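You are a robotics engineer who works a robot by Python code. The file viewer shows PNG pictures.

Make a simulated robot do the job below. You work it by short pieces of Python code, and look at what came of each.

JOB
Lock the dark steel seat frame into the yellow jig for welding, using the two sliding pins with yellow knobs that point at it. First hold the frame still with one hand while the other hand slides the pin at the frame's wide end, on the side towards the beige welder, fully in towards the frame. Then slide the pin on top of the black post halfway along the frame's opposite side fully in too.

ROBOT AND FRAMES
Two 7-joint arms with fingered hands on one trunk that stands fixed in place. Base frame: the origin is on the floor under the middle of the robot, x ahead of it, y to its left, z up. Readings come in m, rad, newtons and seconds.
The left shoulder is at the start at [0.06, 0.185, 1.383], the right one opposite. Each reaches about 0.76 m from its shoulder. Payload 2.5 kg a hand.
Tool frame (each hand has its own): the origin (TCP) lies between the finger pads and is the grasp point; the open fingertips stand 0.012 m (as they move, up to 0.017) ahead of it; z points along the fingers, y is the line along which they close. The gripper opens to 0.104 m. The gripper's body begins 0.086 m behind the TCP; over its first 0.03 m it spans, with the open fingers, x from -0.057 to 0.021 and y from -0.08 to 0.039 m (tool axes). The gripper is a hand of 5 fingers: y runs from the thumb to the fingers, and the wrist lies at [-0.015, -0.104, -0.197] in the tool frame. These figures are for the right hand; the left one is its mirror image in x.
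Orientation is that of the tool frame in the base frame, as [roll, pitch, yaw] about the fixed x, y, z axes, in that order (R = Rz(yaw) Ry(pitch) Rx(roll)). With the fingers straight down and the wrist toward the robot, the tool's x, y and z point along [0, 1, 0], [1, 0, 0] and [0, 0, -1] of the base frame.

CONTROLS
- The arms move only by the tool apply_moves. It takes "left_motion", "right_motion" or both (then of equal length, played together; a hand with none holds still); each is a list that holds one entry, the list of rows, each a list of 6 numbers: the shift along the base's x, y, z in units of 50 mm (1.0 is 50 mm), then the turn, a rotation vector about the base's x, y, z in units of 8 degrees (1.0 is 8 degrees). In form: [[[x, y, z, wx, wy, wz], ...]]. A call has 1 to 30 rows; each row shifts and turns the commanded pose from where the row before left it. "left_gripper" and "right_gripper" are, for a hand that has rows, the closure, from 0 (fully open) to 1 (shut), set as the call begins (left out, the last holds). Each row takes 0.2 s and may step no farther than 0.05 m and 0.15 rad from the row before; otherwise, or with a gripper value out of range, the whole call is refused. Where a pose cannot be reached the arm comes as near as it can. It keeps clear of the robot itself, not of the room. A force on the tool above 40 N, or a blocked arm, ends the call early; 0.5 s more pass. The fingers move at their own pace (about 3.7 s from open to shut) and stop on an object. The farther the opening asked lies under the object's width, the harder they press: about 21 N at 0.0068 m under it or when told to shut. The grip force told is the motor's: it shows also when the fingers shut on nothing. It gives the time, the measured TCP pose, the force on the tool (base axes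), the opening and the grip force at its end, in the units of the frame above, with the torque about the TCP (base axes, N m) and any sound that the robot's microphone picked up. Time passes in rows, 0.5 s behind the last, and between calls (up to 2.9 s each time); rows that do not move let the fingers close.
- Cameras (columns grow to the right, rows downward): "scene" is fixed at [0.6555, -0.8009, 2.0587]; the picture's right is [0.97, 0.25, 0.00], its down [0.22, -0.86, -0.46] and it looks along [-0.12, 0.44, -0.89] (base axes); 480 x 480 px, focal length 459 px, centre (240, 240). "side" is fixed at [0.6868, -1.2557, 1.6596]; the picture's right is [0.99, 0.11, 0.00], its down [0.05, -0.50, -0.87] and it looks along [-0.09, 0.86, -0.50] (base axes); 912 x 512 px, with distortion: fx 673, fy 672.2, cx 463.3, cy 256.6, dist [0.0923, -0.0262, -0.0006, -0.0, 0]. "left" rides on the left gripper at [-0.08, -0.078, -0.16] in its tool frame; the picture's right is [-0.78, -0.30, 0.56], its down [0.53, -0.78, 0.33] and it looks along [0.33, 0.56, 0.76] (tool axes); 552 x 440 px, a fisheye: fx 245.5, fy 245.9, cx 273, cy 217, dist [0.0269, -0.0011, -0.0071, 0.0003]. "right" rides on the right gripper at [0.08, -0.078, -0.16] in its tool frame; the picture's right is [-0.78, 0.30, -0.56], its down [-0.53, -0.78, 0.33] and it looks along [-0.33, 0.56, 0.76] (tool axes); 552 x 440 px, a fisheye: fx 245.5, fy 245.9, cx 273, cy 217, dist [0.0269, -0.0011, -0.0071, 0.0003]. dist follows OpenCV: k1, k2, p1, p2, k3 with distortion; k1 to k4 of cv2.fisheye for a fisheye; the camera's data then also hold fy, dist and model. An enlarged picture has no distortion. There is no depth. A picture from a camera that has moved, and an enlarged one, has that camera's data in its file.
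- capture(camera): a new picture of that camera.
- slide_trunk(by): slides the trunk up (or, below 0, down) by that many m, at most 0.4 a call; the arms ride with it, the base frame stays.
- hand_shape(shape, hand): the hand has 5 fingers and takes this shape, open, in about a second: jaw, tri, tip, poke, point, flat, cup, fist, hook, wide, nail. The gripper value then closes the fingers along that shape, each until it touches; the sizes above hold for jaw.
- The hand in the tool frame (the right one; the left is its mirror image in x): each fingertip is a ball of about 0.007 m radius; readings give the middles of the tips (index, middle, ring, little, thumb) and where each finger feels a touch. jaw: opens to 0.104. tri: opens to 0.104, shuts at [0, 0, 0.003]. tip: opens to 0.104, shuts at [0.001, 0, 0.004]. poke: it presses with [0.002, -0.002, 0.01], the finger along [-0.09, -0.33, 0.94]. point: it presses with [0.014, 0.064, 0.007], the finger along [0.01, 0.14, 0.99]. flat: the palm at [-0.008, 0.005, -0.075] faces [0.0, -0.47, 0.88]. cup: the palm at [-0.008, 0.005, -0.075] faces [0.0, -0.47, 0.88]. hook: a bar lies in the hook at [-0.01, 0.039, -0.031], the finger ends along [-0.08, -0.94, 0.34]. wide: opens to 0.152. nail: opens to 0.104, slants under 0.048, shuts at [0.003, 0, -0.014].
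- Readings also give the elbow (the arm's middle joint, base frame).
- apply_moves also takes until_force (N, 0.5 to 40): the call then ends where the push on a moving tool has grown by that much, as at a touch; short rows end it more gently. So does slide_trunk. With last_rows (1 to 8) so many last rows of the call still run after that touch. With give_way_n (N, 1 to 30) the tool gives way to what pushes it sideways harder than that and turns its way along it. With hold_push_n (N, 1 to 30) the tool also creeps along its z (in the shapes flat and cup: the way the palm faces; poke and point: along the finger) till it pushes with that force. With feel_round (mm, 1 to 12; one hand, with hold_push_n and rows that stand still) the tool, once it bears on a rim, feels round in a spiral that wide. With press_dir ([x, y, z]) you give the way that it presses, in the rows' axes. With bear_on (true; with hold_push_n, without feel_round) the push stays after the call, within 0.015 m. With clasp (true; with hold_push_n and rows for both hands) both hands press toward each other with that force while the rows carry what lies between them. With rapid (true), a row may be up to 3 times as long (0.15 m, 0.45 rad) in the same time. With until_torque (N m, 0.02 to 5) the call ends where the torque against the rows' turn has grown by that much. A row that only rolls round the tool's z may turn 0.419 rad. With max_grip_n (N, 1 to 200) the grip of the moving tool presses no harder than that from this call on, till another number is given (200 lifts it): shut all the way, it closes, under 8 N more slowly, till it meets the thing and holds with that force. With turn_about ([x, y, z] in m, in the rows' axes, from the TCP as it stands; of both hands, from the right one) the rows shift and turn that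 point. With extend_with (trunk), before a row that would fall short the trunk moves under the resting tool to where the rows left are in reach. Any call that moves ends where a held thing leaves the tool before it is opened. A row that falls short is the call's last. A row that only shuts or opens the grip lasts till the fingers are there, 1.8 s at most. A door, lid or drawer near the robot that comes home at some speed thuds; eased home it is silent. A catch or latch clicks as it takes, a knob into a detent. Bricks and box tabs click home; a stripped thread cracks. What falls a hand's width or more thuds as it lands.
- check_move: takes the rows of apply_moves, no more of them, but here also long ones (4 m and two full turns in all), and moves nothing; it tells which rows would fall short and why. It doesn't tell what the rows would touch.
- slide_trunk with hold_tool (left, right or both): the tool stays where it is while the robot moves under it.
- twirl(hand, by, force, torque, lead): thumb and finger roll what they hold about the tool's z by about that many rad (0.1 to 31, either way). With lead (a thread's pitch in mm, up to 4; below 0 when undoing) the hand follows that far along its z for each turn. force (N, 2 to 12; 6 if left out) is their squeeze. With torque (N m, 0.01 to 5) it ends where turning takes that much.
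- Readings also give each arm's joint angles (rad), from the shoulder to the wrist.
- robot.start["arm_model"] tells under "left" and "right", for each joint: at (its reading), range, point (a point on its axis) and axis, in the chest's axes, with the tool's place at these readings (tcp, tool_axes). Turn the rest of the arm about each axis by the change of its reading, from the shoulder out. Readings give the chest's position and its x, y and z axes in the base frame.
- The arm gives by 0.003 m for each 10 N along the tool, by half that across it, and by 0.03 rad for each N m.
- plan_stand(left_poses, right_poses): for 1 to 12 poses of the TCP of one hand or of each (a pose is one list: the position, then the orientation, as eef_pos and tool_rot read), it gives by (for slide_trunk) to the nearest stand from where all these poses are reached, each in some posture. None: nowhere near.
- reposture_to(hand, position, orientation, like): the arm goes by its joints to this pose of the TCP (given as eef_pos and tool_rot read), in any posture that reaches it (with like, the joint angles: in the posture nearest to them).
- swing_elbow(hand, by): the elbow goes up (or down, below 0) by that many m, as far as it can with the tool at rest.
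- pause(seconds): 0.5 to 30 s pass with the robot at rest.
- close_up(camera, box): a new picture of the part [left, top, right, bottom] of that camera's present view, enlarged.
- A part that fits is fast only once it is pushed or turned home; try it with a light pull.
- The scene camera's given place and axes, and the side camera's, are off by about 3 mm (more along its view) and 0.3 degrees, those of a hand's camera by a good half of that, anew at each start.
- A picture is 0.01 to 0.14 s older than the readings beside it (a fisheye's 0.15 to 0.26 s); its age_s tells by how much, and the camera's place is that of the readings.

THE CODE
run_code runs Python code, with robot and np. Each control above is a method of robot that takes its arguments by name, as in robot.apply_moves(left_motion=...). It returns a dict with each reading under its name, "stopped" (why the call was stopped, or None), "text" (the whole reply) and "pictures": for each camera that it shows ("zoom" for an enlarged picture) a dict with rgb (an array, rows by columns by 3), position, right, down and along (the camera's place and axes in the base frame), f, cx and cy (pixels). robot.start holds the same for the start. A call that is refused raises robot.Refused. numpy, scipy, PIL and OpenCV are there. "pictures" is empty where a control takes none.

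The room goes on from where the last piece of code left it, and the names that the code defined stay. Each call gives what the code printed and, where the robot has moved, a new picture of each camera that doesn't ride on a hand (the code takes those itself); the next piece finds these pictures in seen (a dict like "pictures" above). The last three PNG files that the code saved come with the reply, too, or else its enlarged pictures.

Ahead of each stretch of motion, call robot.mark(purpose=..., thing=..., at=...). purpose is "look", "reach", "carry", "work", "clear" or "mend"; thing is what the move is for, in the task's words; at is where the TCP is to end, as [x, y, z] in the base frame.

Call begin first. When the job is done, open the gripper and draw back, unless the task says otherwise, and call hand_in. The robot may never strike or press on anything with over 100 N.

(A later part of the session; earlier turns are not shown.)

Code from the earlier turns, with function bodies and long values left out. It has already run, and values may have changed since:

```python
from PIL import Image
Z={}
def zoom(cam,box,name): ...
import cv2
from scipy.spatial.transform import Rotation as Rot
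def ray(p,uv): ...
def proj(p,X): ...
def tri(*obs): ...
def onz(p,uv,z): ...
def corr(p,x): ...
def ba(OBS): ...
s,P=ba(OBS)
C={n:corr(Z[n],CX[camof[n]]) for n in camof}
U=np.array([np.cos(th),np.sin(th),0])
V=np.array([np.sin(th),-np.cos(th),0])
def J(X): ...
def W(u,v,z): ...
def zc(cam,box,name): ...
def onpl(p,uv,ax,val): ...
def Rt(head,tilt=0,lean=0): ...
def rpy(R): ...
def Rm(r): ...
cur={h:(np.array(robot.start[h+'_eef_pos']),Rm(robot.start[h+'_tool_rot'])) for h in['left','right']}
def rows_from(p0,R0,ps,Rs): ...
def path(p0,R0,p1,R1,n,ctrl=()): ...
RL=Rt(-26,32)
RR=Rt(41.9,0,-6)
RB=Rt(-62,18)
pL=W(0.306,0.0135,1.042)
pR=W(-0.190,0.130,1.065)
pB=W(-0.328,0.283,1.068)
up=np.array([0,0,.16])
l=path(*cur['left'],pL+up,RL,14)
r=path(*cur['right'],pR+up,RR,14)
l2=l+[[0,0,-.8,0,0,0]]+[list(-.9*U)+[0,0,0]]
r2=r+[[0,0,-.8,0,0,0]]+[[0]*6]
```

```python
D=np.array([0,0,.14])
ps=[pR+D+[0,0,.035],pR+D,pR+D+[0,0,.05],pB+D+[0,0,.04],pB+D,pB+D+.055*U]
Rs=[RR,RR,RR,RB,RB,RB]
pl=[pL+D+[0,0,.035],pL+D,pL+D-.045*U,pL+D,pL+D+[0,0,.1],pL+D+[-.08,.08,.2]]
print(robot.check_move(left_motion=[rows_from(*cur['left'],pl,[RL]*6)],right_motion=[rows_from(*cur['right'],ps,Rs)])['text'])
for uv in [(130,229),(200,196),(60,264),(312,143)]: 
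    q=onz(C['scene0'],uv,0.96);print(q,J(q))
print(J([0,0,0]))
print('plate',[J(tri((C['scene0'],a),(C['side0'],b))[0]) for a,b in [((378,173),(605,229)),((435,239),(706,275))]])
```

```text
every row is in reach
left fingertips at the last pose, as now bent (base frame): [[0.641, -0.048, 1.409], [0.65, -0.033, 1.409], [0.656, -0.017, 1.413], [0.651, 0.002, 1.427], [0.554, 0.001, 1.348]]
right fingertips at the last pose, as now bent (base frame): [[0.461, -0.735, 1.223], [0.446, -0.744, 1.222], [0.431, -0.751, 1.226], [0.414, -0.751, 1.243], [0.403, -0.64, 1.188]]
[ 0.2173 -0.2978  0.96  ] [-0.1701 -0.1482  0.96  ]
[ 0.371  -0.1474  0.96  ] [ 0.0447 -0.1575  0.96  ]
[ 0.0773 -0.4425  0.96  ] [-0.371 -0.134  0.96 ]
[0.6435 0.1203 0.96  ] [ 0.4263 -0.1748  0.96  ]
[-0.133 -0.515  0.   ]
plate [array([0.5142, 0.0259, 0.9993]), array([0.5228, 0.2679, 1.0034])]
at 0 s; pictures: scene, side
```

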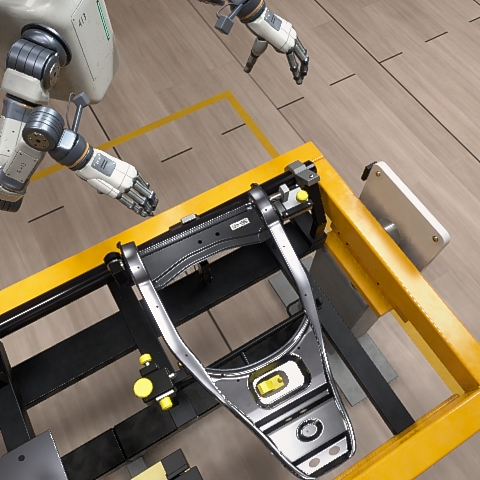

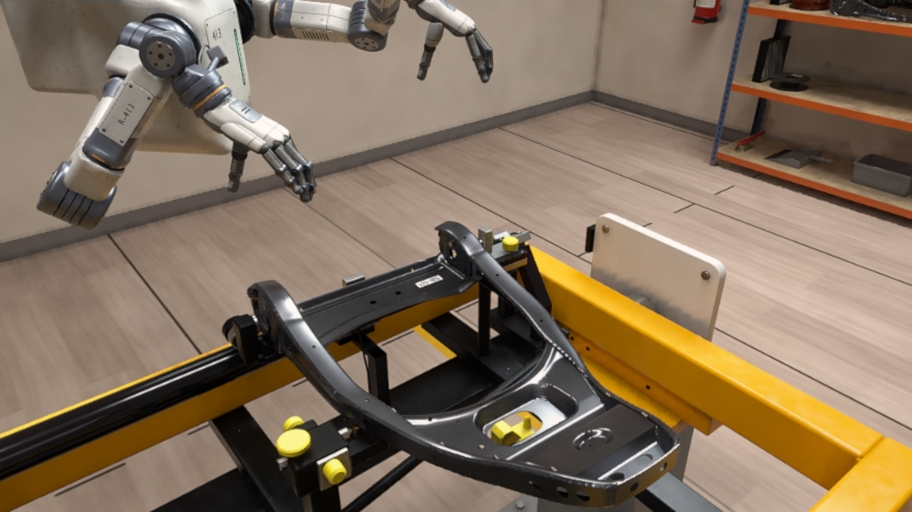

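```python
last=robot.start
def upd(r,show=True):
    global last;last=r
    for h in['left','right']:
        cur[h]=(np.array(r[h+'_eef_pos']),Rm(r[h+'_tool_rot']))
    if show:
        print(r['text'])
        for h in['left','right']:
            F=np.array(r[h+'_wrist_force']);print(h,'J',J(cur[h][0]),'F(u,v,z)',np.round([F@U,F@V,F[2]],1))
    return r
def tips(h): return np.array([J(cur[h][0]+cur[h][1]@np.array(t)) for t in last[h+'_fingertips']])
up=np.array([0,0,.17])
robot.mark(purpose='reach',thing='seat frame side rail (right hand) and yellow knob of the wide-end pin (left hand)',at=[float(a) for a in pR])
r=upd(robot.apply_moves(left_motion=[path(*cur['left'],pL+up,RL,15)],right_motion=[path(*cur['right'],pR+up,RR,15)],left_gripper=1.0,right_gripper=0.35))
if r['stopped'] is None and np.linalg.norm(cur['left'][0]-pL-up)<.01 and np.linalg.norm(cur['right'][0]-pR-up)<.01 and min(r['left_elbow'][2],r['right_elbow'][2])>1.2:
    r=upd(robot.slide_trunk(by=-0.13))
print(tips('left'),tips('right'))
for h in['left','right']:
    p=robot.capture(camera=h)['pictures'][h];Z[h+'1']=C[h+'1']=p;Image.fromarray(p['rgb']).save(h+'1.png')
```

```text
time: 3.5
left_eef_pos: [0.6782, -0.0995, 1.2103]
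left_tool_rot: [2.584, 0.004, 1.118]
left_wrist_force: [0.7, -0.4, -0.4]
left_moment: [-0.03, -0.02, 0.01]
left_grip_width: 0.0037
left_finger_force: 0.1
left_shape: jaw
left_fingertips: [[-0.0061, 0.0031, 0.0038], [0.0109, 0.0064, 0.004], [0.0272, 0.0074, -0.0005], [0.0433, 0.0433, -0.0129], [0.0, -0.0139, 0.0029]]
left_joint angles: [1.229, 0.017, -1.115, 0.93, 0.436, -0.6, 0.637]
left_elbow: [0.3165, 0.1726, 1.2987]
right_eef_pos: [0.3892, -0.5192, 1.2335]
right_tool_rot: [3.139, 0.102, 2.297]
right_wrist_force: [-0.5, 0.9, -0.2]
right_moment: [-0.02, -0.01, 0.0]
right_grip_width: 0.0681
right_finger_force: 0.0
right_shape: jaw
right_fingertips: [[0.006, 0.04, 0.0047], [-0.0108, 0.0396, 0.0037], [-0.0272, 0.0422, -0.0002], [-0.0434, 0.0429, -0.0127], [0.0, -0.0419, 0.0031]]
right_joint angles: [-0.182, 1.637, 0.281, 1.105, 2.152, -1.356, -1.239]
right_elbow: [0.0839, -0.4551, 1.4058]
left joints allow a turn about the tool's z of: [0.175, -1.047]
right joints allow a turn about the tool's z of: [0.0, -0.698]
trunk travel left (down, up): [-0.778, 0.162]
chest position: [0.0003, -0.0001, 1.3824]
chest axes: [[1.0, 0.0, 0.0], [0.0, 1.0, 0.0], [0.0, 0.0, 1.0]]
left J [0.3054 0.012  1.2103] F(u,v,z) [ 0.3  0.8 -0.4]
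right J [-0.19    0.1314  1.2335] F(u,v,z) [ 0.2 -1.  -0.2]
time: 5.7
left_eef_pos: [0.6776, -0.0999, 1.0822]
left_tool_rot: [2.583, 0.003, 1.119]
left_wrist_force: [0.3, 0.0, -0.4]
left_moment: [0.02, 0.03, 0.0]
left_grip_width: 0.0
left_finger_force: 2.8
left_shape: jaw
left_fingertips: [[-0.0061, 0.0031, 0.0038], [0.0115, 0.0018, 0.0025], [0.0269, 0.0039, 0.0003], [0.0433, 0.0433, -0.0129], [0.0, -0.0056, 0.0019]]
left_joint angles: [1.239, 0.019, -1.136, 0.93, 0.443, -0.597, 0.653]
left_elbow: [0.3167, 0.1735, 1.1739]
right_eef_pos: [0.3891, -0.5186, 1.1064]
right_tool_rot: [3.138, 0.104, 2.297]
right_wrist_force: [-0.1, 0.1, 1.7]
right_moment: [0.01, 0.03, -0.03]
right_grip_width: 0.0681
right_finger_force: 0.4
right_shape: jaw
right_fingertips: [[0.006, 0.04, 0.0047], [-0.0108, 0.0396, 0.0037], [-0.0272, 0.0422, -0.0002], [-0.0434, 0.0429, -0.0127], [0.0, -0.0419, 0.0031]]
right_joint angles: [-0.213, 1.639, 0.312, 1.1, 2.154, -1.358, -1.241]
right_elbow: [0.0867, -0.4544, 1.2723]
trunk travel left (down, up): [-0.648, 0.292]
chest position: [0.0005, -0.0002, 1.2526]
chest axes: [[1.0, 0.0, 0.0001], [0.0, 1.0, -0.0001], [-0.0001, 0.0001, 1.0]]
left J [0.3046 0.0119 1.0822] F(u,v,z) [ 0.2  0.2 -0.4]
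right J [-0.1897  0.1308  1.1064] F(u,v,z) [-0.  -0.1  1.7]
[[0.3007 0.0185 1.0806]
 [0.3164 0.0102 1.081 ]
 [0.3309 0.0049 1.0839]
 [0.3561 0.0231 1.116 ]
 [0.3032 0.0084 1.0776]] [[-0.1497  0.1256  1.1012]
 [-0.1502  0.1422  1.104 ]
 [-0.1477  0.1581  1.1096]
 [-0.1471  0.1729  1.1237]
 [-0.2316  0.131   1.1032]]
at 6 s; pictures: scene, side, left1.png, right1.png
```

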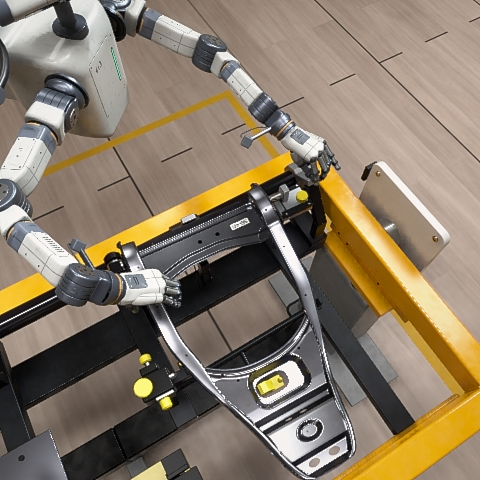

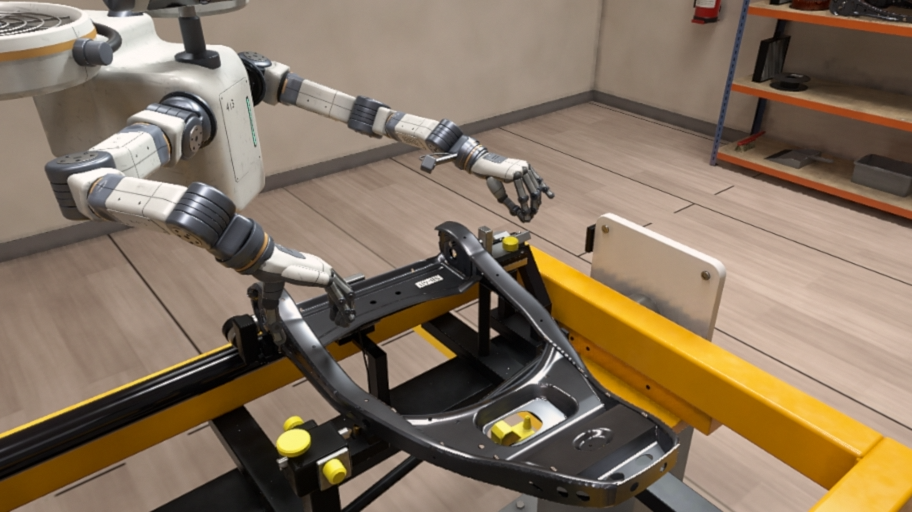

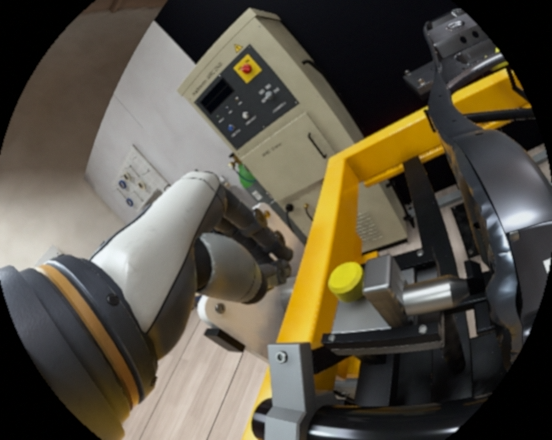

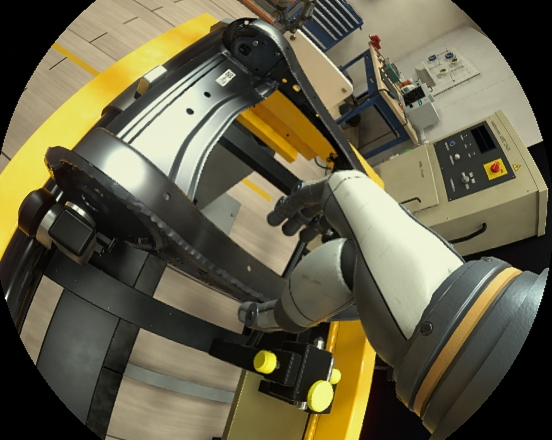

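```python
zc('left',[310,230,510,370],'a5')
zc('right',[225,310,355,425],'b6')
zc('right',[120,160,300,330],'r4')
for n in ['knobA','s_fo','s_ni','block','brk']: print(n,proj(C['a5'],P[n]))
for n in ['knobB','Btip','Bscrew']: print(n,proj(C['b6'],P[n]))
for n in ['gh1','gh2','gh3']: print(n,proj(C['r4'],P[n]))
```

```text
knobA [62.7993 52.1031]
s_fo [ 53.7955 128.5678]
s_ni [164.2058  29.8322]
block [104.0729  50.7024]
brk [ -6.8729 153.0203]
knobB [380.069  359.1761]
Btip [363.23   105.0664]
Bscrew [377.3691 365.6278]
gh1 [193.5308 128.9234]
gh2 [417.1819 315.4529]
gh3 [618.5895 421.945 ]
at 6 s; pictures: a5.png, b6.png, r4.png
```

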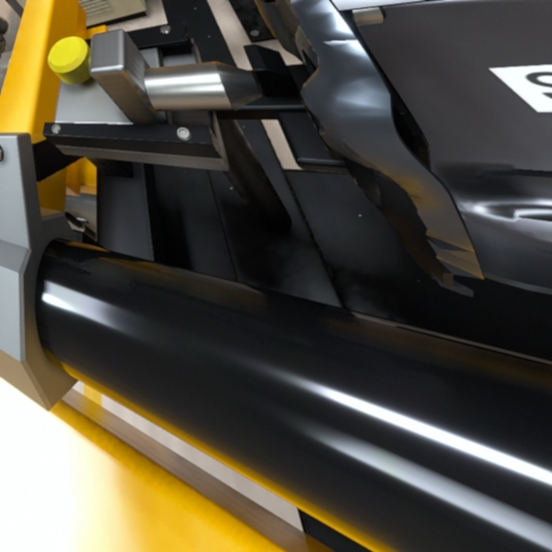

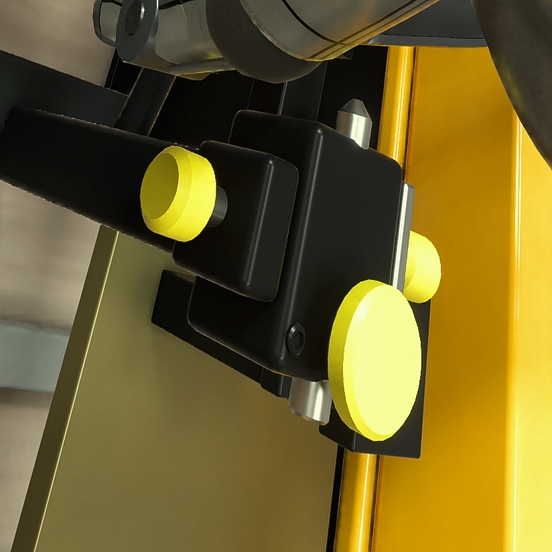

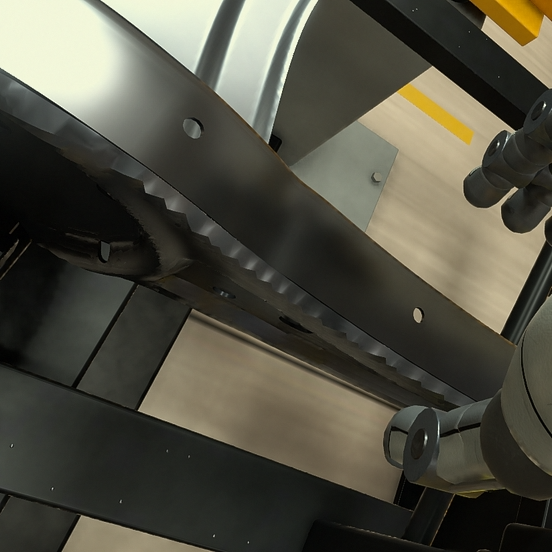

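```python
pR=W(-0.1895,0.131,1.064);pL=W(0.303,0.0145,1.0415)
robot.mark(purpose='reach',thing='seat frame side rail, to hold it still',at=[float(a) for a in pR])
r=upd(robot.apply_moves(left_motion=[path(*cur['left'],pL,cur['left'][1],6)],right_motion=[path(*cur['right'],pR,cur['right'][1],6)]))
if r['stopped'] is None and np.linalg.norm(r['right_wrist_force'])<4:
    r=upd(robot.apply_moves(right_motion=[[[0]*6]*8],right_gripper=1.0,max_grip_n=14))
print(tips('left'),tips('right'))
zc('side',[250,290,400,420],'r5')
zc('side',[430,195,560,305],'a6')
zc('left',[240,200,400,330],'a7')
```

```text
time: 7.2
left_eef_pos: [0.6786, -0.1035, 1.0398]
left_tool_rot: [2.584, 0.002, 1.12]
left_wrist_force: [-0.5, 0.3, 0.0]
left_moment: [0.0, 0.0, 0.01]
left_grip_width: 0.0
left_finger_force: 3.1
left_shape: jaw
left_fingertips: [[-0.0065, 0.004, 0.0043], [0.0106, 0.0013, 0.0043], [0.0269, 0.0039, 0.0003], [0.0433, 0.0433, -0.0129], [-0.0005, -0.0058, 0.0033]]
left_joint angles: [1.166, -0.016, -1.134, 0.85, 0.353, -0.504, 0.682]
left_elbow: [0.3125, 0.1629, 1.1553]
right_eef_pos: [0.3889, -0.5196, 1.0623]
right_tool_rot: [3.139, 0.102, 2.297]
right_wrist_force: [0.2, -0.1, -0.8]
right_moment: [-0.01, 0.01, 0.02]
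right_grip_width: 0.0681
right_finger_force: 0.0
right_shape: jaw
right_fingertips: [[0.006, 0.04, 0.0047], [-0.0108, 0.0396, 0.0037], [-0.0272, 0.0422, -0.0002], [-0.0434, 0.0429, -0.0127], [0.0, -0.0419, 0.0031]]
right_joint angles: [-0.264, 1.592, 0.258, 1.122, 2.173, -1.258, -1.297]
right_elbow: [0.0827, -0.4557, 1.2568]
left joints allow a turn about the tool's z of: [0.175, -0.873]
right joints allow a turn about the tool's z of: [0.0, 0.0]
trunk travel left (down, up): [-0.648, 0.292]
chest position: [0.0006, -0.0003, 1.2526]
chest axes: [[1.0, 0.0, 0.0], [0.0, 1.0, 0.0], [0.0, 0.0, 1.0]]
left J [0.303  0.0152 1.0398] F(u,v,z) [-0.2 -0.6  0. ]
right J [-0.1905  0.1315  1.0623] F(u,v,z) [ 0.1  0.2 -0.8]
time: 11.0
left_eef_pos: [0.6791, -0.1033, 1.0395]
left_tool_rot: [2.584, 0.002, 1.12]
left_wrist_force: [0.1, -0.3, 0.3]
left_mean force: [0.06, 0.08, -0.04]
left_moment: [-0.04, 0.04, -0.03]
left_grip_width: 0.0
left_finger_force: 3.2
left_shape: jaw
left_fingertips: [[-0.0065, 0.004, 0.0043], [0.0106, 0.0013, 0.0043], [0.0269, 0.0039, 0.0003], [0.0433, 0.0433, -0.0129], [-0.0005, -0.0058, 0.0033]]
left_joint angles: [1.166, -0.016, -1.134, 0.846, 0.354, -0.503, 0.682]
left_elbow: [0.3125, 0.1629, 1.1553]
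right_eef_pos: [0.389, -0.5197, 1.0621]
right_tool_rot: [-3.135, 0.102, 2.297]
right_wrist_force: [1.5, 1.0, 0.5]
right_mean force: [0.59, 0.8, -0.01]
right_moment: [-0.21, 0.25, 0.01]
right_grip_width: 0.0155
right_finger_force: 13.7
right_shape: jaw
right_fingertips: [[0.0075, 0.0089, 0.0039], [-0.0105, 0.0107, 0.0033], [-0.0274, 0.0197, -0.0001], [-0.043, 0.0061, -0.0125], [0.0003, -0.0235, 0.0027]]
right_touch: [[0.008, 0.0136, -0.0111], [-0.0125, 0.0139, -0.0044], [-0.0279, 0.0147, -0.0008], -, [-0.0005, -0.0188, 0.0028]]
right_joint angles: [-0.269, 1.599, 0.255, 1.124, 2.176, -1.255, -1.295]
right_elbow: [0.0836, -0.4546, 1.2601]
right joints allow a turn about the tool's z of: [0.0, 0.0]
trunk travel left (down, up): [-0.648, 0.292]
chest position: [0.0009, -0.0002, 1.2526]
chest axes: [[1.0, 0.0, -0.0004], [0.0, 1.0, -0.0001], [0.0004, 0.0001, 1.0]]
left J [0.3035 0.0154 1.0395] F(u,v,z) [-0.1  0.3  0.3]
right J [-0.1905  0.1316  1.0621] F(u,v,z) [1.8 0.3 0.5]
[[0.2996 0.0231 1.038 ]
 [0.3146 0.0145 1.0365]
 [0.3297 0.0084 1.0413]
 [0.355  0.0266 1.0733]
 [0.3018 0.0127 1.0336]] [[-0.1816  0.1246  1.0574]
 [-0.1799  0.1424  1.0598]
 [-0.171   0.159   1.0649]
 [-0.1846  0.1731  1.0789]
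 [-0.214   0.1314  1.0595]]
at 11 s; pictures: scene, side, r5.png, a6.png, a7.png
```

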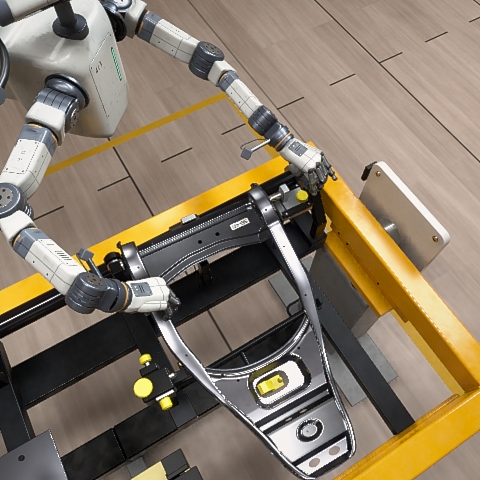

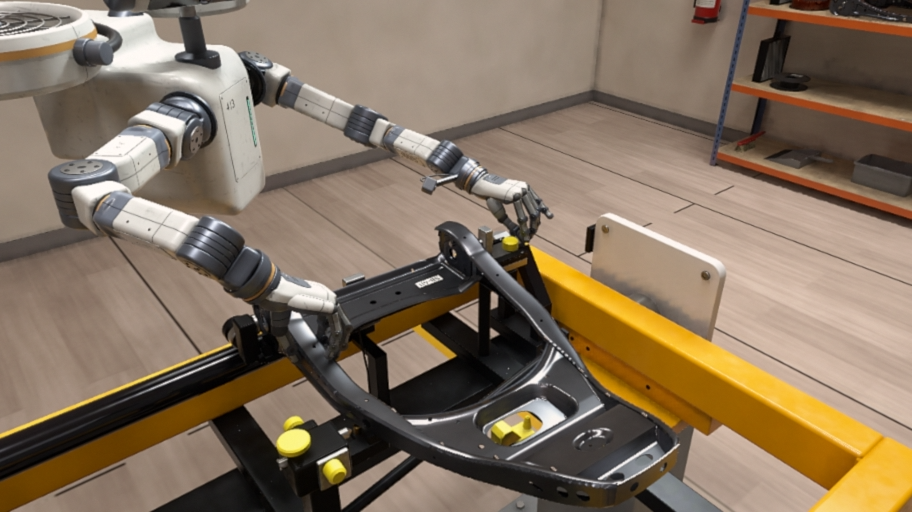

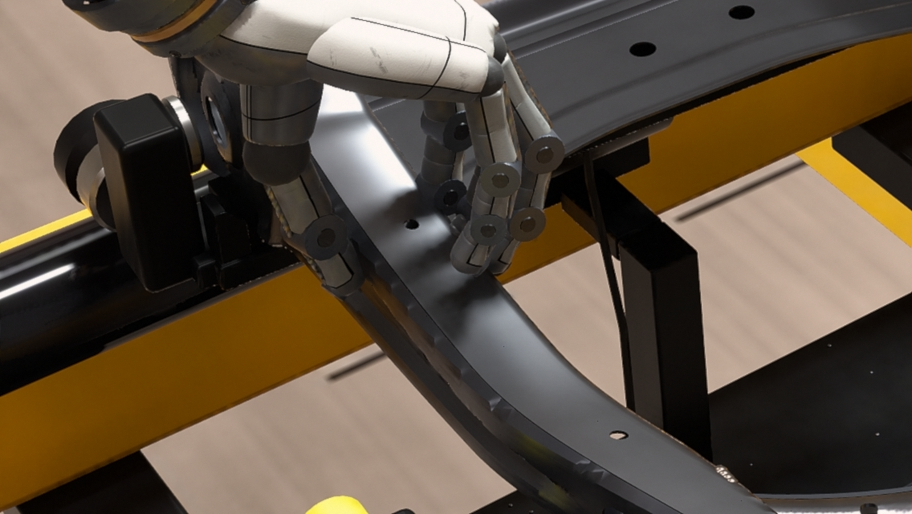

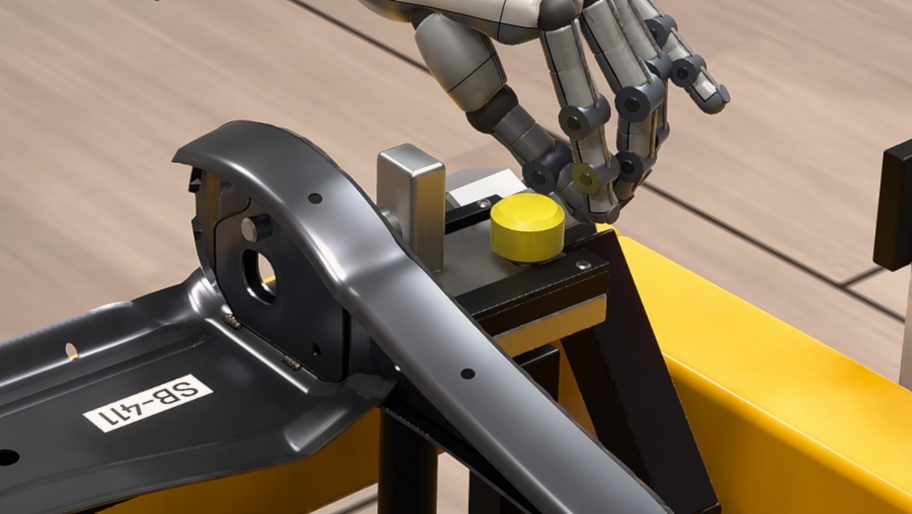

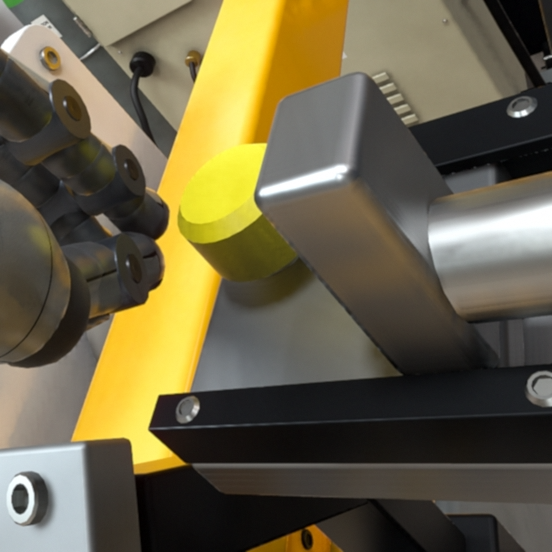

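```python
p0,R0=cur['left'];j0=J(p0)
ps=[]
for i in range(1,15):
    k=min(1,i/2.5)
    ps.append(W(j0[0]-0.004*i,j0[1]+(0.0122-j0[1])*k,j0[2]+(1.0425-j0[2])*k))
robot.mark(purpose='work',thing='sliding pin with yellow knob at the wide end, welder side',at=[float(a) for a in W(0.262,0.0122,1.0425)])
r=upd(robot.apply_moves(left_motion=[rows_from(p0,R0,ps,[R0]*len(ps))],until_force=12))
print(tips('left'))
zc('side',[430,195,560,305],'a8')
zc('scene',[245,145,335,235],'a9')
zc('left',[260,200,460,360],'a10')
```

```text
time: 14.3
left_eef_pos: [0.6384, -0.1333, 1.0431]
left_tool_rot: [2.586, -0.005, 1.131]
left_wrist_force: [7.7, 6.8, 1.4]
left_moment: [-0.04, 0.05, 0.1]
left_grip_width: 0.0
left_finger_force: 2.8
left_shape: jaw
left_fingertips: [[-0.006, 0.0053, 0.0051], [0.0106, 0.0013, 0.0043], [0.0274, -0.0005, -0.0003], [0.0433, 0.0433, -0.0129], [-0.0005, -0.0058, 0.0033]]
left_touch: [[-0.0092, 0.0038, -0.0012], -, -, -, -]
left_joint angles: [1.08, -0.024, -1.101, 1.068, 0.154, -0.693, 0.81]
left_elbow: [0.304, 0.16, 1.1373]
right_eef_pos: [0.3887, -0.5194, 1.0622]
right_tool_rot: [-3.133, 0.103, 2.302]
right_wrist_force: [-1.4, -0.3, -0.2]
right_moment: [-0.14, 0.18, -0.01]
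right_grip_width: 0.0136
right_finger_force: 14.1
right_shape: jaw
right_fingertips: [[0.0045, 0.0111, 0.0041], [-0.0105, 0.0107, 0.0033], [-0.0274, 0.0197, -0.0001], [-0.043, 0.0061, -0.0125], [0.0003, -0.0235, 0.0027]]
right_touch: [[0.0066, 0.0135, -0.0104], [-0.0132, 0.0145, -0.0039], [-0.0282, 0.0143, -0.0004], -, [0.0008, -0.019, 0.003]]
right_joint angles: [-0.255, 1.587, 0.262, 1.129, 2.154, -1.264, -1.292]
right_elbow: [0.0813, -0.4568, 1.2593]
left joints allow a turn about the tool's z of: [0.349, -0.698]
trunk travel left (down, up): [-0.648, 0.292]
chest position: [0.0006, -0.0007, 1.2528]
chest axes: [[1.0, 0.0, -0.0008], [0.0, 1.0, -0.0005], [0.0008, 0.0005, 1.0]]
heard: click
left J [0.2532 0.0106 1.0431] F(u,v,z) [10.3  0.1  1.4]
right J [-0.1905  0.1312  1.0622] F(u,v,z) [-1.2 -0.7 -0.2]
[[ 0.2504  0.0195  1.0415]
 [ 0.2642  0.0095  1.0402]
 [ 0.2782 -0.0006  1.0432]
 [ 0.3046  0.0214  1.0771]
 [ 0.2515  0.0078  1.0372]]
at 16 s; pictures: scene, side, a8.png, a9.png, a10.png
```

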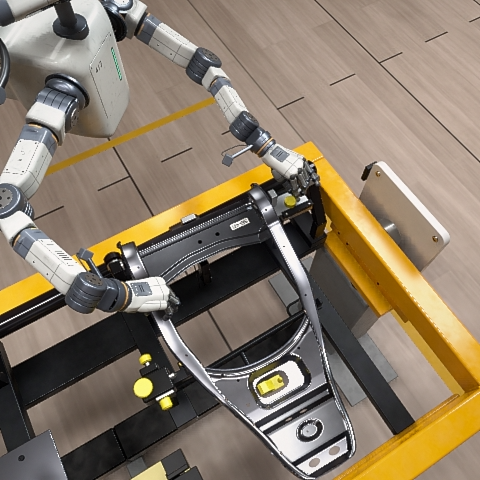

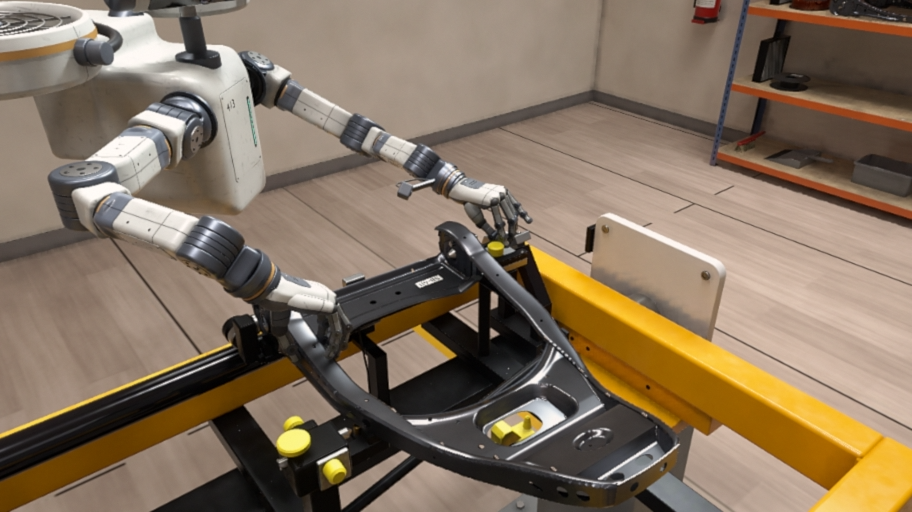

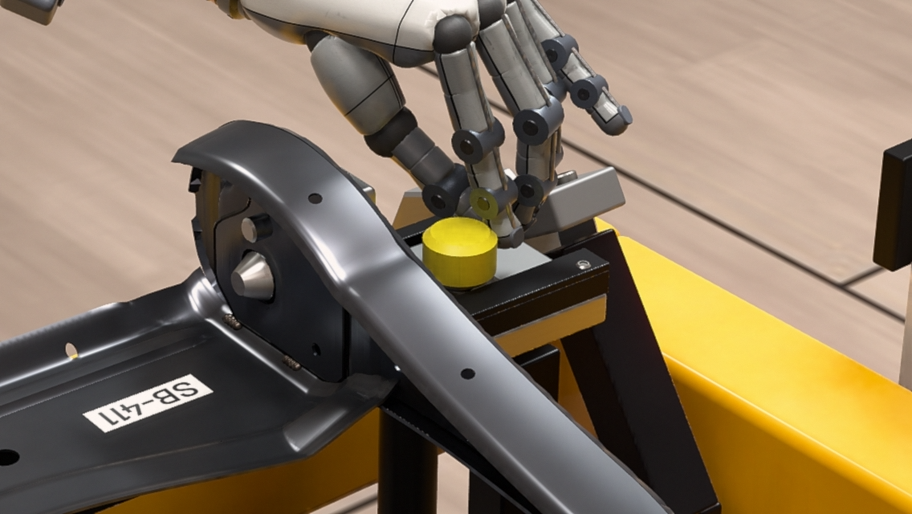

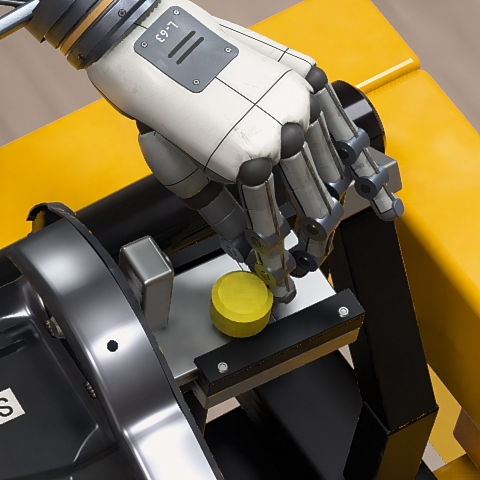

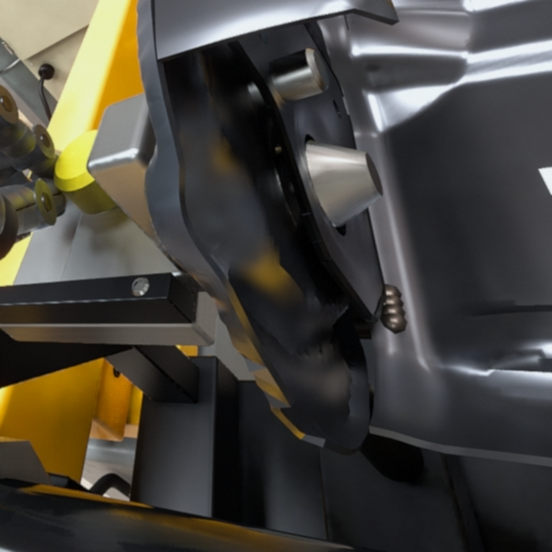

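```python
print(r['stopped'])
def yc(name,box):
    im=Z[name]['rgb'][box[1]:box[3],box[0]:box[2]];h=cv2.cvtColor(im,cv2.COLOR_RGB2HSV)
    m=(h[...,0]>=25)&(h[...,0]<=36)&(h[...,1]>120)&(h[...,2]>60)
    ys,xs=np.nonzero(m);return np.percentile(xs,[0.2,99.8])+box[0],np.percentile(ys,[.2,99.8])+box[1]
print(J(tri((C['a9'],(242,294)),(C['a8'],(460,232)))[0]),J(P['knobA']))
print(yc('a8',[400,200,510,300]))
r=upd(robot.apply_moves(left_motion=[[list(-0.0012/.05*U)+[0,0,0]]*4],until_force=8))
print(r['stopped'],tips('left'))
zc('side',[430,195,560,305],'a11')
print(yc('a11',[400,200,510,300]))
```

```text
None
[0.2295 0.0161 1.0493] [0.2656 0.0142 1.0478]
(array([422., 497.]), array([200., 285.]))
time: 19.2
left_eef_pos: [0.6368, -0.1334, 1.0432]
left_tool_rot: [2.585, -0.007, 1.135]
left_wrist_force: [13.0, 8.6, 1.2]
left_moment: [-0.02, 0.06, 0.14]
left_grip_width: 0.0
left_finger_force: 3.5
left_shape: jaw
left_fingertips: [[-0.0082, 0.0057, 0.0047], [0.0106, 0.0013, 0.0043], [0.0274, -0.0005, -0.0003], [0.0433, 0.0433, -0.0129], [-0.0005, -0.0058, 0.0033]]
left_touch: [[-0.0101, 0.0049, -0.0005], -, -, -, -]
left_joint angles: [1.077, -0.028, -1.1, 1.079, 0.14, -0.709, 0.817]
left_elbow: [0.3019, 0.159, 1.132]
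right_eef_pos: [0.3892, -0.5192, 1.0618]
right_tool_rot: [-3.133, 0.103, 2.302]
right_wrist_force: [-4.6, 0.3, -0.4]
right_moment: [-0.1, 0.13, 0.0]
right_grip_width: 0.0149
right_finger_force: 13.9
right_shape: jaw
right_fingertips: [[0.0045, 0.0111, 0.0041], [-0.0109, 0.01, 0.0042], [-0.0274, 0.0197, -0.0001], [-0.043, 0.0061, -0.0125], [0.0001, -0.0245, 0.0016]]
right_touch: [[0.0054, 0.0128, -0.0112], [-0.0138, 0.0137, -0.0037], [-0.0283, 0.0145, -0.0003], -, [-0.0002, -0.0197, 0.0016]]
right_joint angles: [-0.262, 1.593, 0.257, 1.124, 2.168, -1.258, -1.299]
right_elbow: [0.08, -0.4536, 1.2627]
left joints allow a turn about the tool's z of: [0.349, -0.698]
trunk travel left (down, up): [-0.648, 0.292]
chest position: [0.0009, -0.0002, 1.2528]
chest axes: [[1.0, 0.0, -0.0012], [0.0, 1.0, -0.001], [0.0012, 0.001, 1.0]]
left J [0.2519 0.0096 1.0432] F(u,v,z) [15.4  2.3  1.2]
right J [-0.19    0.1314  1.0618] F(u,v,z) [-3.2 -3.3 -0.4]
None [[ 0.2472  0.0195  1.0422]
 [ 0.263   0.0085  1.0403]
 [ 0.2769 -0.0017  1.0434]
 [ 0.3033  0.0202  1.0773]
 [ 0.2502  0.0068  1.0373]]
(array([422., 497.]), array([200., 285.]))
at 20 s; pictures: scene, side, a11.png
```

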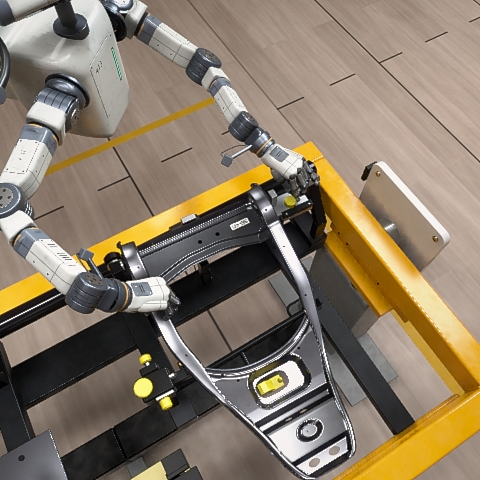

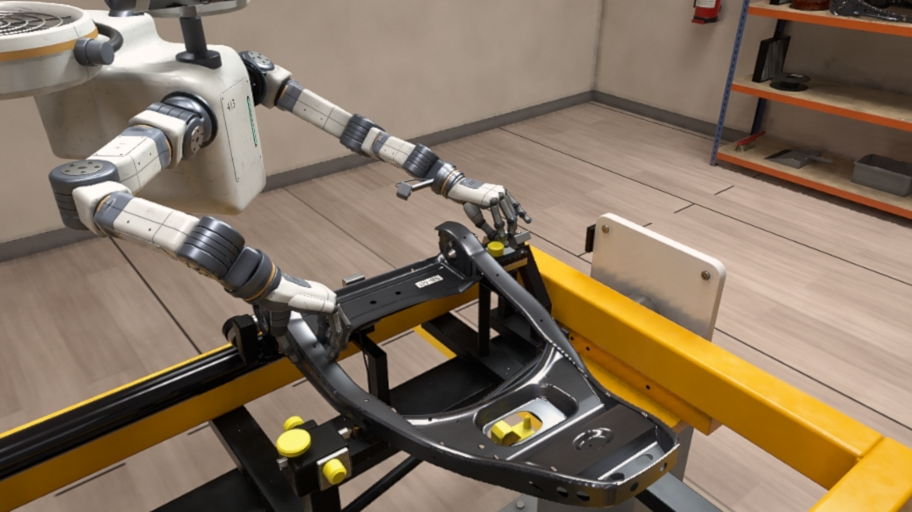

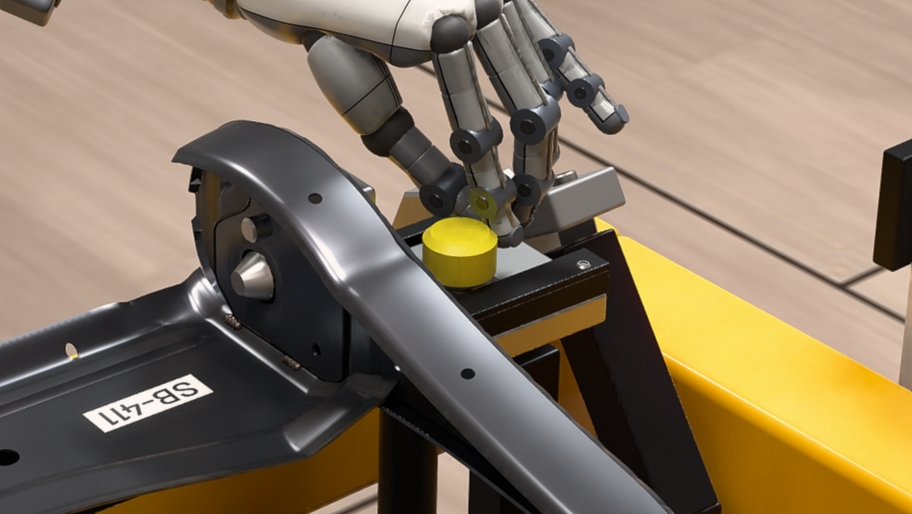

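```python
X,e=tri((C['b1'],(150,279)),(C['b2'],(320,217)),(C['b6'],(381,359)));print('knobB',J(X),e)
X,e=tri((C['b1'],(329,210)),(C['b2'],(568,176)),(C['b6'],(357,100)));print('tipB',J(X),e)
X,e=tri((C['b3'],(222,311)),(C['b6'],(309,416)));print('tailB',J(X),e)
p0,R0=cur['left'];q0,S0=cur['right']
pl1=p0+0.02*U-0.03*V+[0,0,.09]
l=path(p0,R0,pl1,R0,13,ctrl=[p0+0.035*U,p0+0.03*U+[0,0,.04]])
rr=[[0]*6]*8+path(q0,S0,q0+[0,0,.045],S0,5)
robot.mark(purpose='clear',thing='wide-end pin knob and seat frame',at=[float(a) for a in pl1])
r=upd(robot.apply_moves(left_motion=[l],right_motion=[rr],right_gripper=0.42))
RB=Rt(-62,18);pB=W(-0.328,0.2825,1.0675)
if r['stopped'] is None:
    robot.mark(purpose='reach',thing='yellow knob of the pin on the black post',at=[float(a) for a in pB])
    l=path(*cur['left'],np.array([0.55,-0.01,1.19]),Rt(-15,20),16)
    rr=path(*cur['right'],pB+[0,0,.04],RB,18,ctrl=[(cur['right'][0]+pB)/2+[0,0,.05]])
    l+=[[0]*6]*2
    r=upd(robot.apply_moves(left_motion=[l],right_motion=[rr],right_gripper=1.0,left_gripper=0.0))
print(tips('right'))
zc('side',[240,370,400,510],'b7')
zc('right',[200,190,380,350],'b8')
zc('side',[430,195,560,305],'a12')
print(yc('a12',[400,200,510,300]))
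```

```text
knobB [-0.2824  0.2834  1.0705] [0.     0.0001 0.0001]
tipB [-0.2096  0.2846  1.0445] [0.001  0.0005 0.0007]
tailB [-0.304   0.2841  1.0454] [0.0001 0.0001]
time: 23.5
left_eef_pos: [0.6252, -0.1074, 1.1339]
left_tool_rot: [2.584, -0.001, 1.119]
left_wrist_force: [-0.6, -0.6, -0.5]
left_moment: [-0.04, 0.01, 0.02]
left_grip_width: 0.0
left_finger_force: 3.3
left_shape: jaw
left_fingertips: [[-0.0063, 0.0046, 0.0032], [0.0106, 0.0013, 0.0043], [0.027, 0.0035, 0.0], [0.0433, 0.0433, -0.0129], [-0.0005, -0.0058, 0.0033]]
left_joint angles: [1.222, 0.11, -1.065, 1.325, 0.377, -0.908, 0.73]
left_elbow: [0.3147, 0.1972, 1.1694]
right_eef_pos: [0.3887, -0.5201, 1.108]
right_tool_rot: [3.138, 0.106, 2.299]
right_wrist_force: [-0.5, -0.5, 0.1]
right_moment: [0.02, 0.01, 0.03]
right_grip_width: 0.06
right_finger_force: 0.1
right_shape: jaw
right_fingertips: [[0.0053, 0.0385, 0.0034], [-0.0108, 0.0366, 0.0046], [-0.0278, 0.0388, -0.0003], [-0.0435, 0.0401, -0.0121], [0.0005, -0.0382, 0.0031]]
right_joint angles: [-0.199, 1.646, 0.295, 1.1, 2.161, -1.356, -1.244]
right_elbow: [0.087, -0.455, 1.2747]
left joints allow a turn about the tool's z of: [1.222, -1.396]
right joints allow a turn about the tool's z of: [0.0, -0.698]
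trunk travel left (down, up): [-0.648, 0.292]
chest position: [-0.0002, 0.0007, 1.2541]
chest axes: [[1.0, 0.0, 0.0], [0.0, 1.0, 0.0], [0.0, 0.0, 1.0]]
left J [ 0.2606 -0.0175  1.1339] F(u,v,z) [-0.8  0.  -0.5]
right J [-0.191   0.1317  1.108 ] F(u,v,z) [-0.7  0.   0.1]
time: 27.6
left_eef_pos: [0.5498, -0.0081, 1.1897]
left_tool_rot: [2.796, -0.001, 1.309]
left_wrist_force: [0.4, -0.5, -0.4]
left_moment: [-0.05, 0.01, 0.0]
left_grip_width: 0.103
left_finger_force: 0.0
left_shape: jaw
left_fingertips: [[-0.0059, 0.0543, 0.0046], [0.0113, 0.0592, 0.004], [0.0277, 0.0594, -0.0006], [0.0433, 0.0572, -0.0189], [-0.0003, -0.0601, 0.0015]]
left_joint angles: [1.335, 0.328, -0.951, 1.749, 0.607, -1.506, 0.82]
left_elbow: [0.3157, 0.2584, 1.2022]
right_eef_pos: [0.3873, -0.7234, 1.1079]
right_tool_rot: [2.832, -0.001, 0.49]
right_wrist_force: [0.3, -0.2, -0.2]
right_moment: [0.0, 0.0, 0.03]
right_grip_width: 0.0
right_finger_force: 2.6
right_shape: jaw
right_fingertips: [[0.0061, 0.0045, 0.004], [-0.0107, 0.002, 0.0038], [-0.0285, 0.0044, 0.0012], [-0.0424, 0.0061, -0.0125], [0.0004, -0.0053, 0.0026]]
right_joint angles: [0.005, 1.463, 0.222, 1.121, 0.771, -0.958, 0.754]
right_elbow: [0.0815, -0.4539, 1.2276]
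left joints allow a turn about the tool's z of: [1.92, -1.92]
right joints allow a turn about the tool's z of: [0.0, -0.524]
trunk travel left (down, up): [-0.648, 0.292]
chest position: [0.0004, 0.0002, 1.2516]
chest axes: [[1.0, 0.0, -0.0001], [0.0, 1.0, 0.0], [0.0001, 0.0, 1.0]]
left J [ 0.2708 -0.1418  1.1897] F(u,v,z) [-0.   0.6 -0.4]
right J [-0.3278  0.2821  1.1079] F(u,v,z) [ 0.1  0.3 -0.2]
[[-0.3232  0.2889  1.1055]
 [-0.3389  0.2825  1.1049]
 [-0.3566  0.2797  1.1081]
 [-0.3695  0.2739  1.1216]
 [-0.3264  0.278   1.1038]]
(array([422., 495.]), array([215., 285.]))
at 28 s; pictures: scene, side, b7.png, b8.png, a12.png
```

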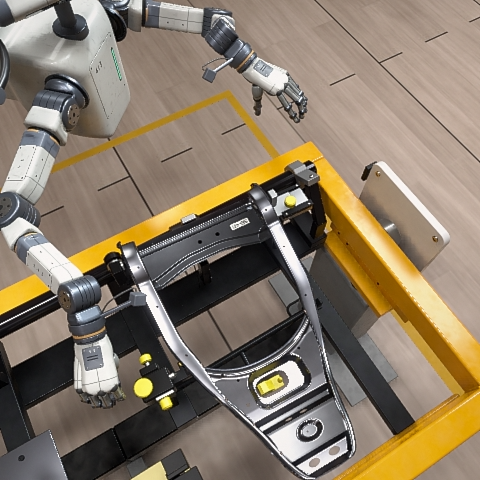

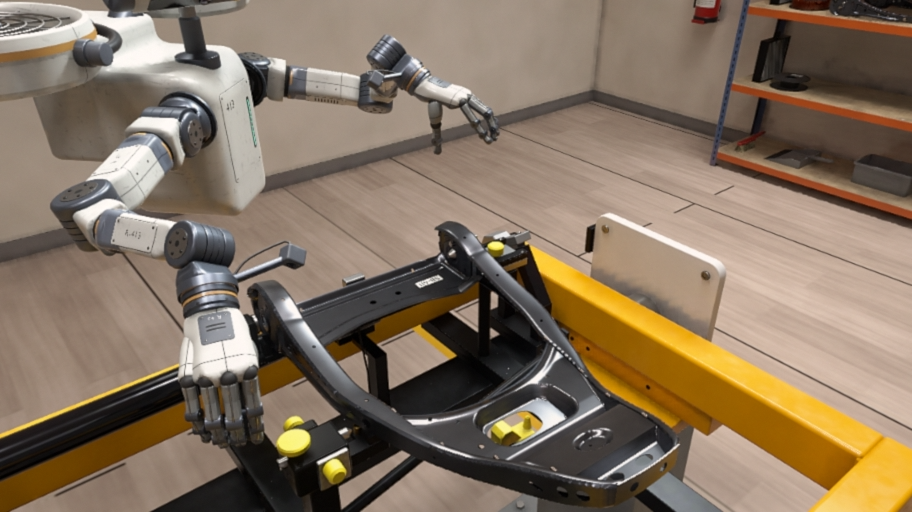

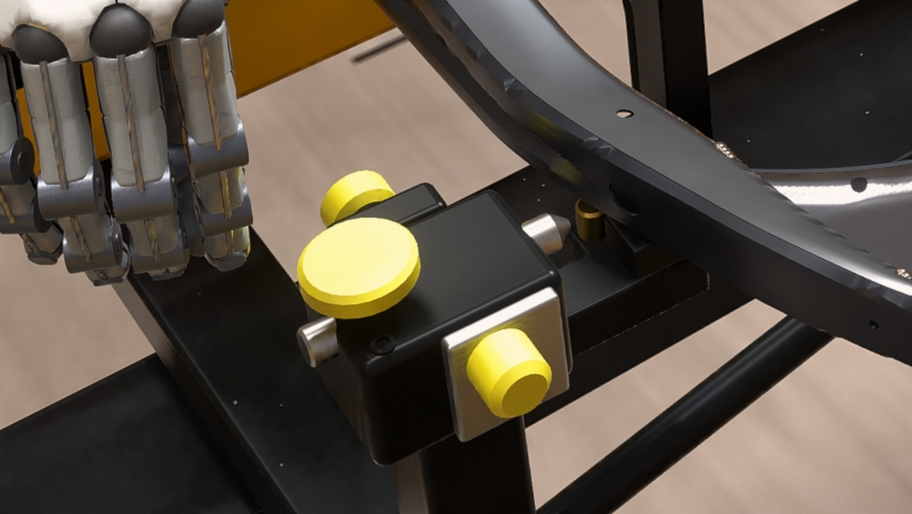

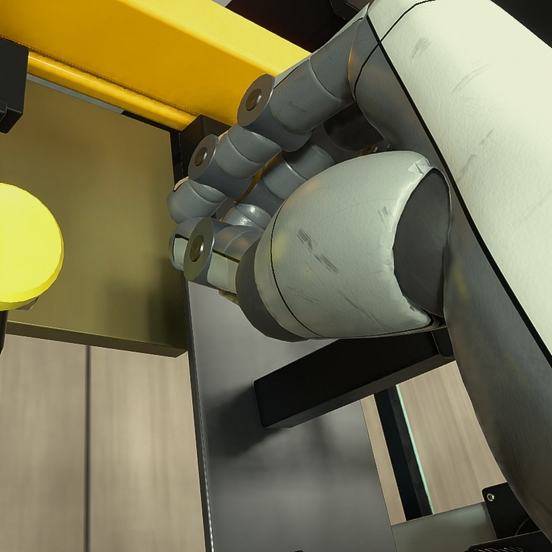

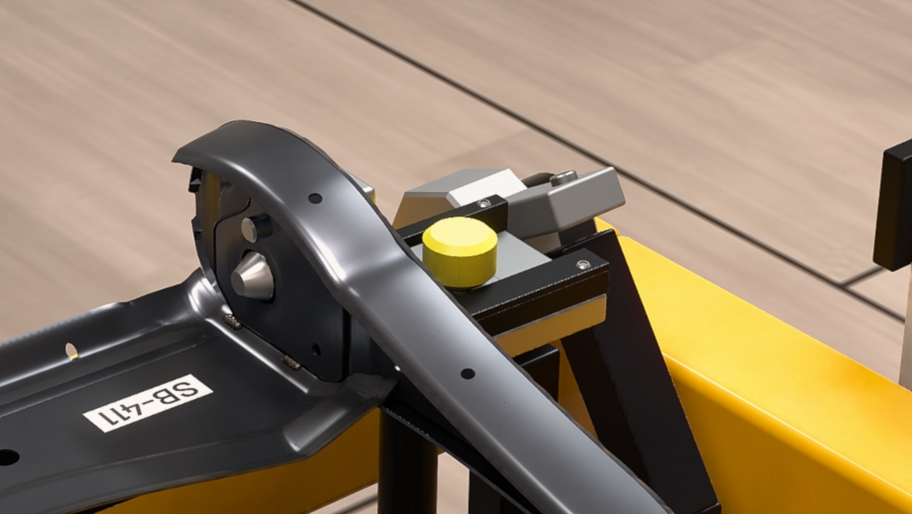

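```python
pB=W(-0.325,0.282,1.0672)
r=upd(robot.apply_moves(right_motion=[path(*cur['right'],pB,cur['right'][1],6)]),False)
print(r['stopped'],J(cur['right'][0]),r['right_wrist_force'],tips('right'))
if r['stopped'] is None and np.linalg.norm(r['right_wrist_force'])<4:
    p0,R0=cur['right'];j0=J(p0);ps=[]
    for i in range(1,14):
        k=min(1,i/2.5)
        ps.append(W(j0[0]+0.004*i,j0[1]+(0.282-j0[1])*k,j0[2]+(1.0665-j0[2])*k))
    robot.mark(purpose='work',thing='sliding pin with yellow knob on top of the black post',at=[float(a) for a in W(-0.283,0.282,1.0665)])
    r=upd(robot.apply_moves(right_motion=[rows_from(p0,R0,ps,[R0]*len(ps))],until_force=13))
print(r['stopped'],tips('right'))
zc('side',[240,370,400,510],'b9')
zc('scene',[115,335,205,425],'b10')
zc('right',[170,160,330,310],'b11')
```

```text
None [-0.3242  0.283   1.0678] [0.0, 1.1, -0.3] [[-0.3196  0.2898  1.0654]
 [-0.3354  0.2835  1.0648]
 [-0.353   0.2807  1.068 ]
 [-0.3659  0.2749  1.0816]
 [-0.3228  0.279   1.0637]]
time: 32.0
left_eef_pos: [0.5489, -0.0102, 1.1889]
left_tool_rot: [2.796, -0.001, 1.307]
left_wrist_force: [0.4, -0.3, -0.4]
left_moment: [-0.03, -0.01, 0.0]
left_grip_width: 0.103
left_finger_force: 0.1
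left_shape: jaw
left_fingertips: [[-0.0059, 0.0543, 0.0046], [0.0113, 0.0592, 0.004], [0.0277, 0.0594, -0.0006], [0.0433, 0.0572, -0.0189], [-0.0003, -0.0601, 0.0015]]
left_joint angles: [1.335, 0.328, -0.951, 1.749, 0.606, -1.506, 0.82]
left_elbow: [0.3159, 0.2567, 1.2037]
right_eef_pos: [0.4275, -0.6878, 1.0668]
right_tool_rot: [2.835, 0.006, 0.487]
right_wrist_force: [-5.0, -4.8, 0.7]
right_moment: [0.0, -0.03, -0.06]
right_grip_width: 0.0
right_finger_force: 2.6
right_shape: jaw
right_fingertips: [[0.0063, 0.0061, 0.004], [-0.0107, 0.002, 0.0038], [-0.0285, 0.0044, 0.0012], [-0.0424, 0.0061, -0.0125], [0.0004, -0.0053, 0.0026]]
right_touch: [[0.0086, 0.0036, 0.0011], -, -, -, -]
right_joint angles: [0.361, 1.295, -0.089, 1.176, 0.534, -1.031, 0.866]
right_elbow: [0.106, -0.4455, 1.1882]
right joints allow a turn about the tool's z of: [1.047, -1.047]
trunk travel left (down, up): [-0.648, 0.292]
chest position: [-0.0011, -0.0007, 1.2525]
chest axes: [[1.0, -0.0001, 0.0007], [0.0001, 1.0, 0.0006], [-0.0007, -0.0006, 1.0]]
heard: click
left J [ 0.2688 -0.1408  1.1889] F(u,v,z) [ 0.1  0.5 -0.4]
right J [-0.2741  0.2824  1.0668] F(u,v,z) [-6.9  0.2  0.7]
None [[-0.2697  0.2908  1.0648]
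 [-0.2853  0.2828  1.0638]
 [-0.3029  0.28    1.0672]
 [-0.3157  0.2742  1.0808]
 [-0.2727  0.2784  1.0627]]
at 32 s; pictures: scene, side, b9.png, b10.png, b11.png
```

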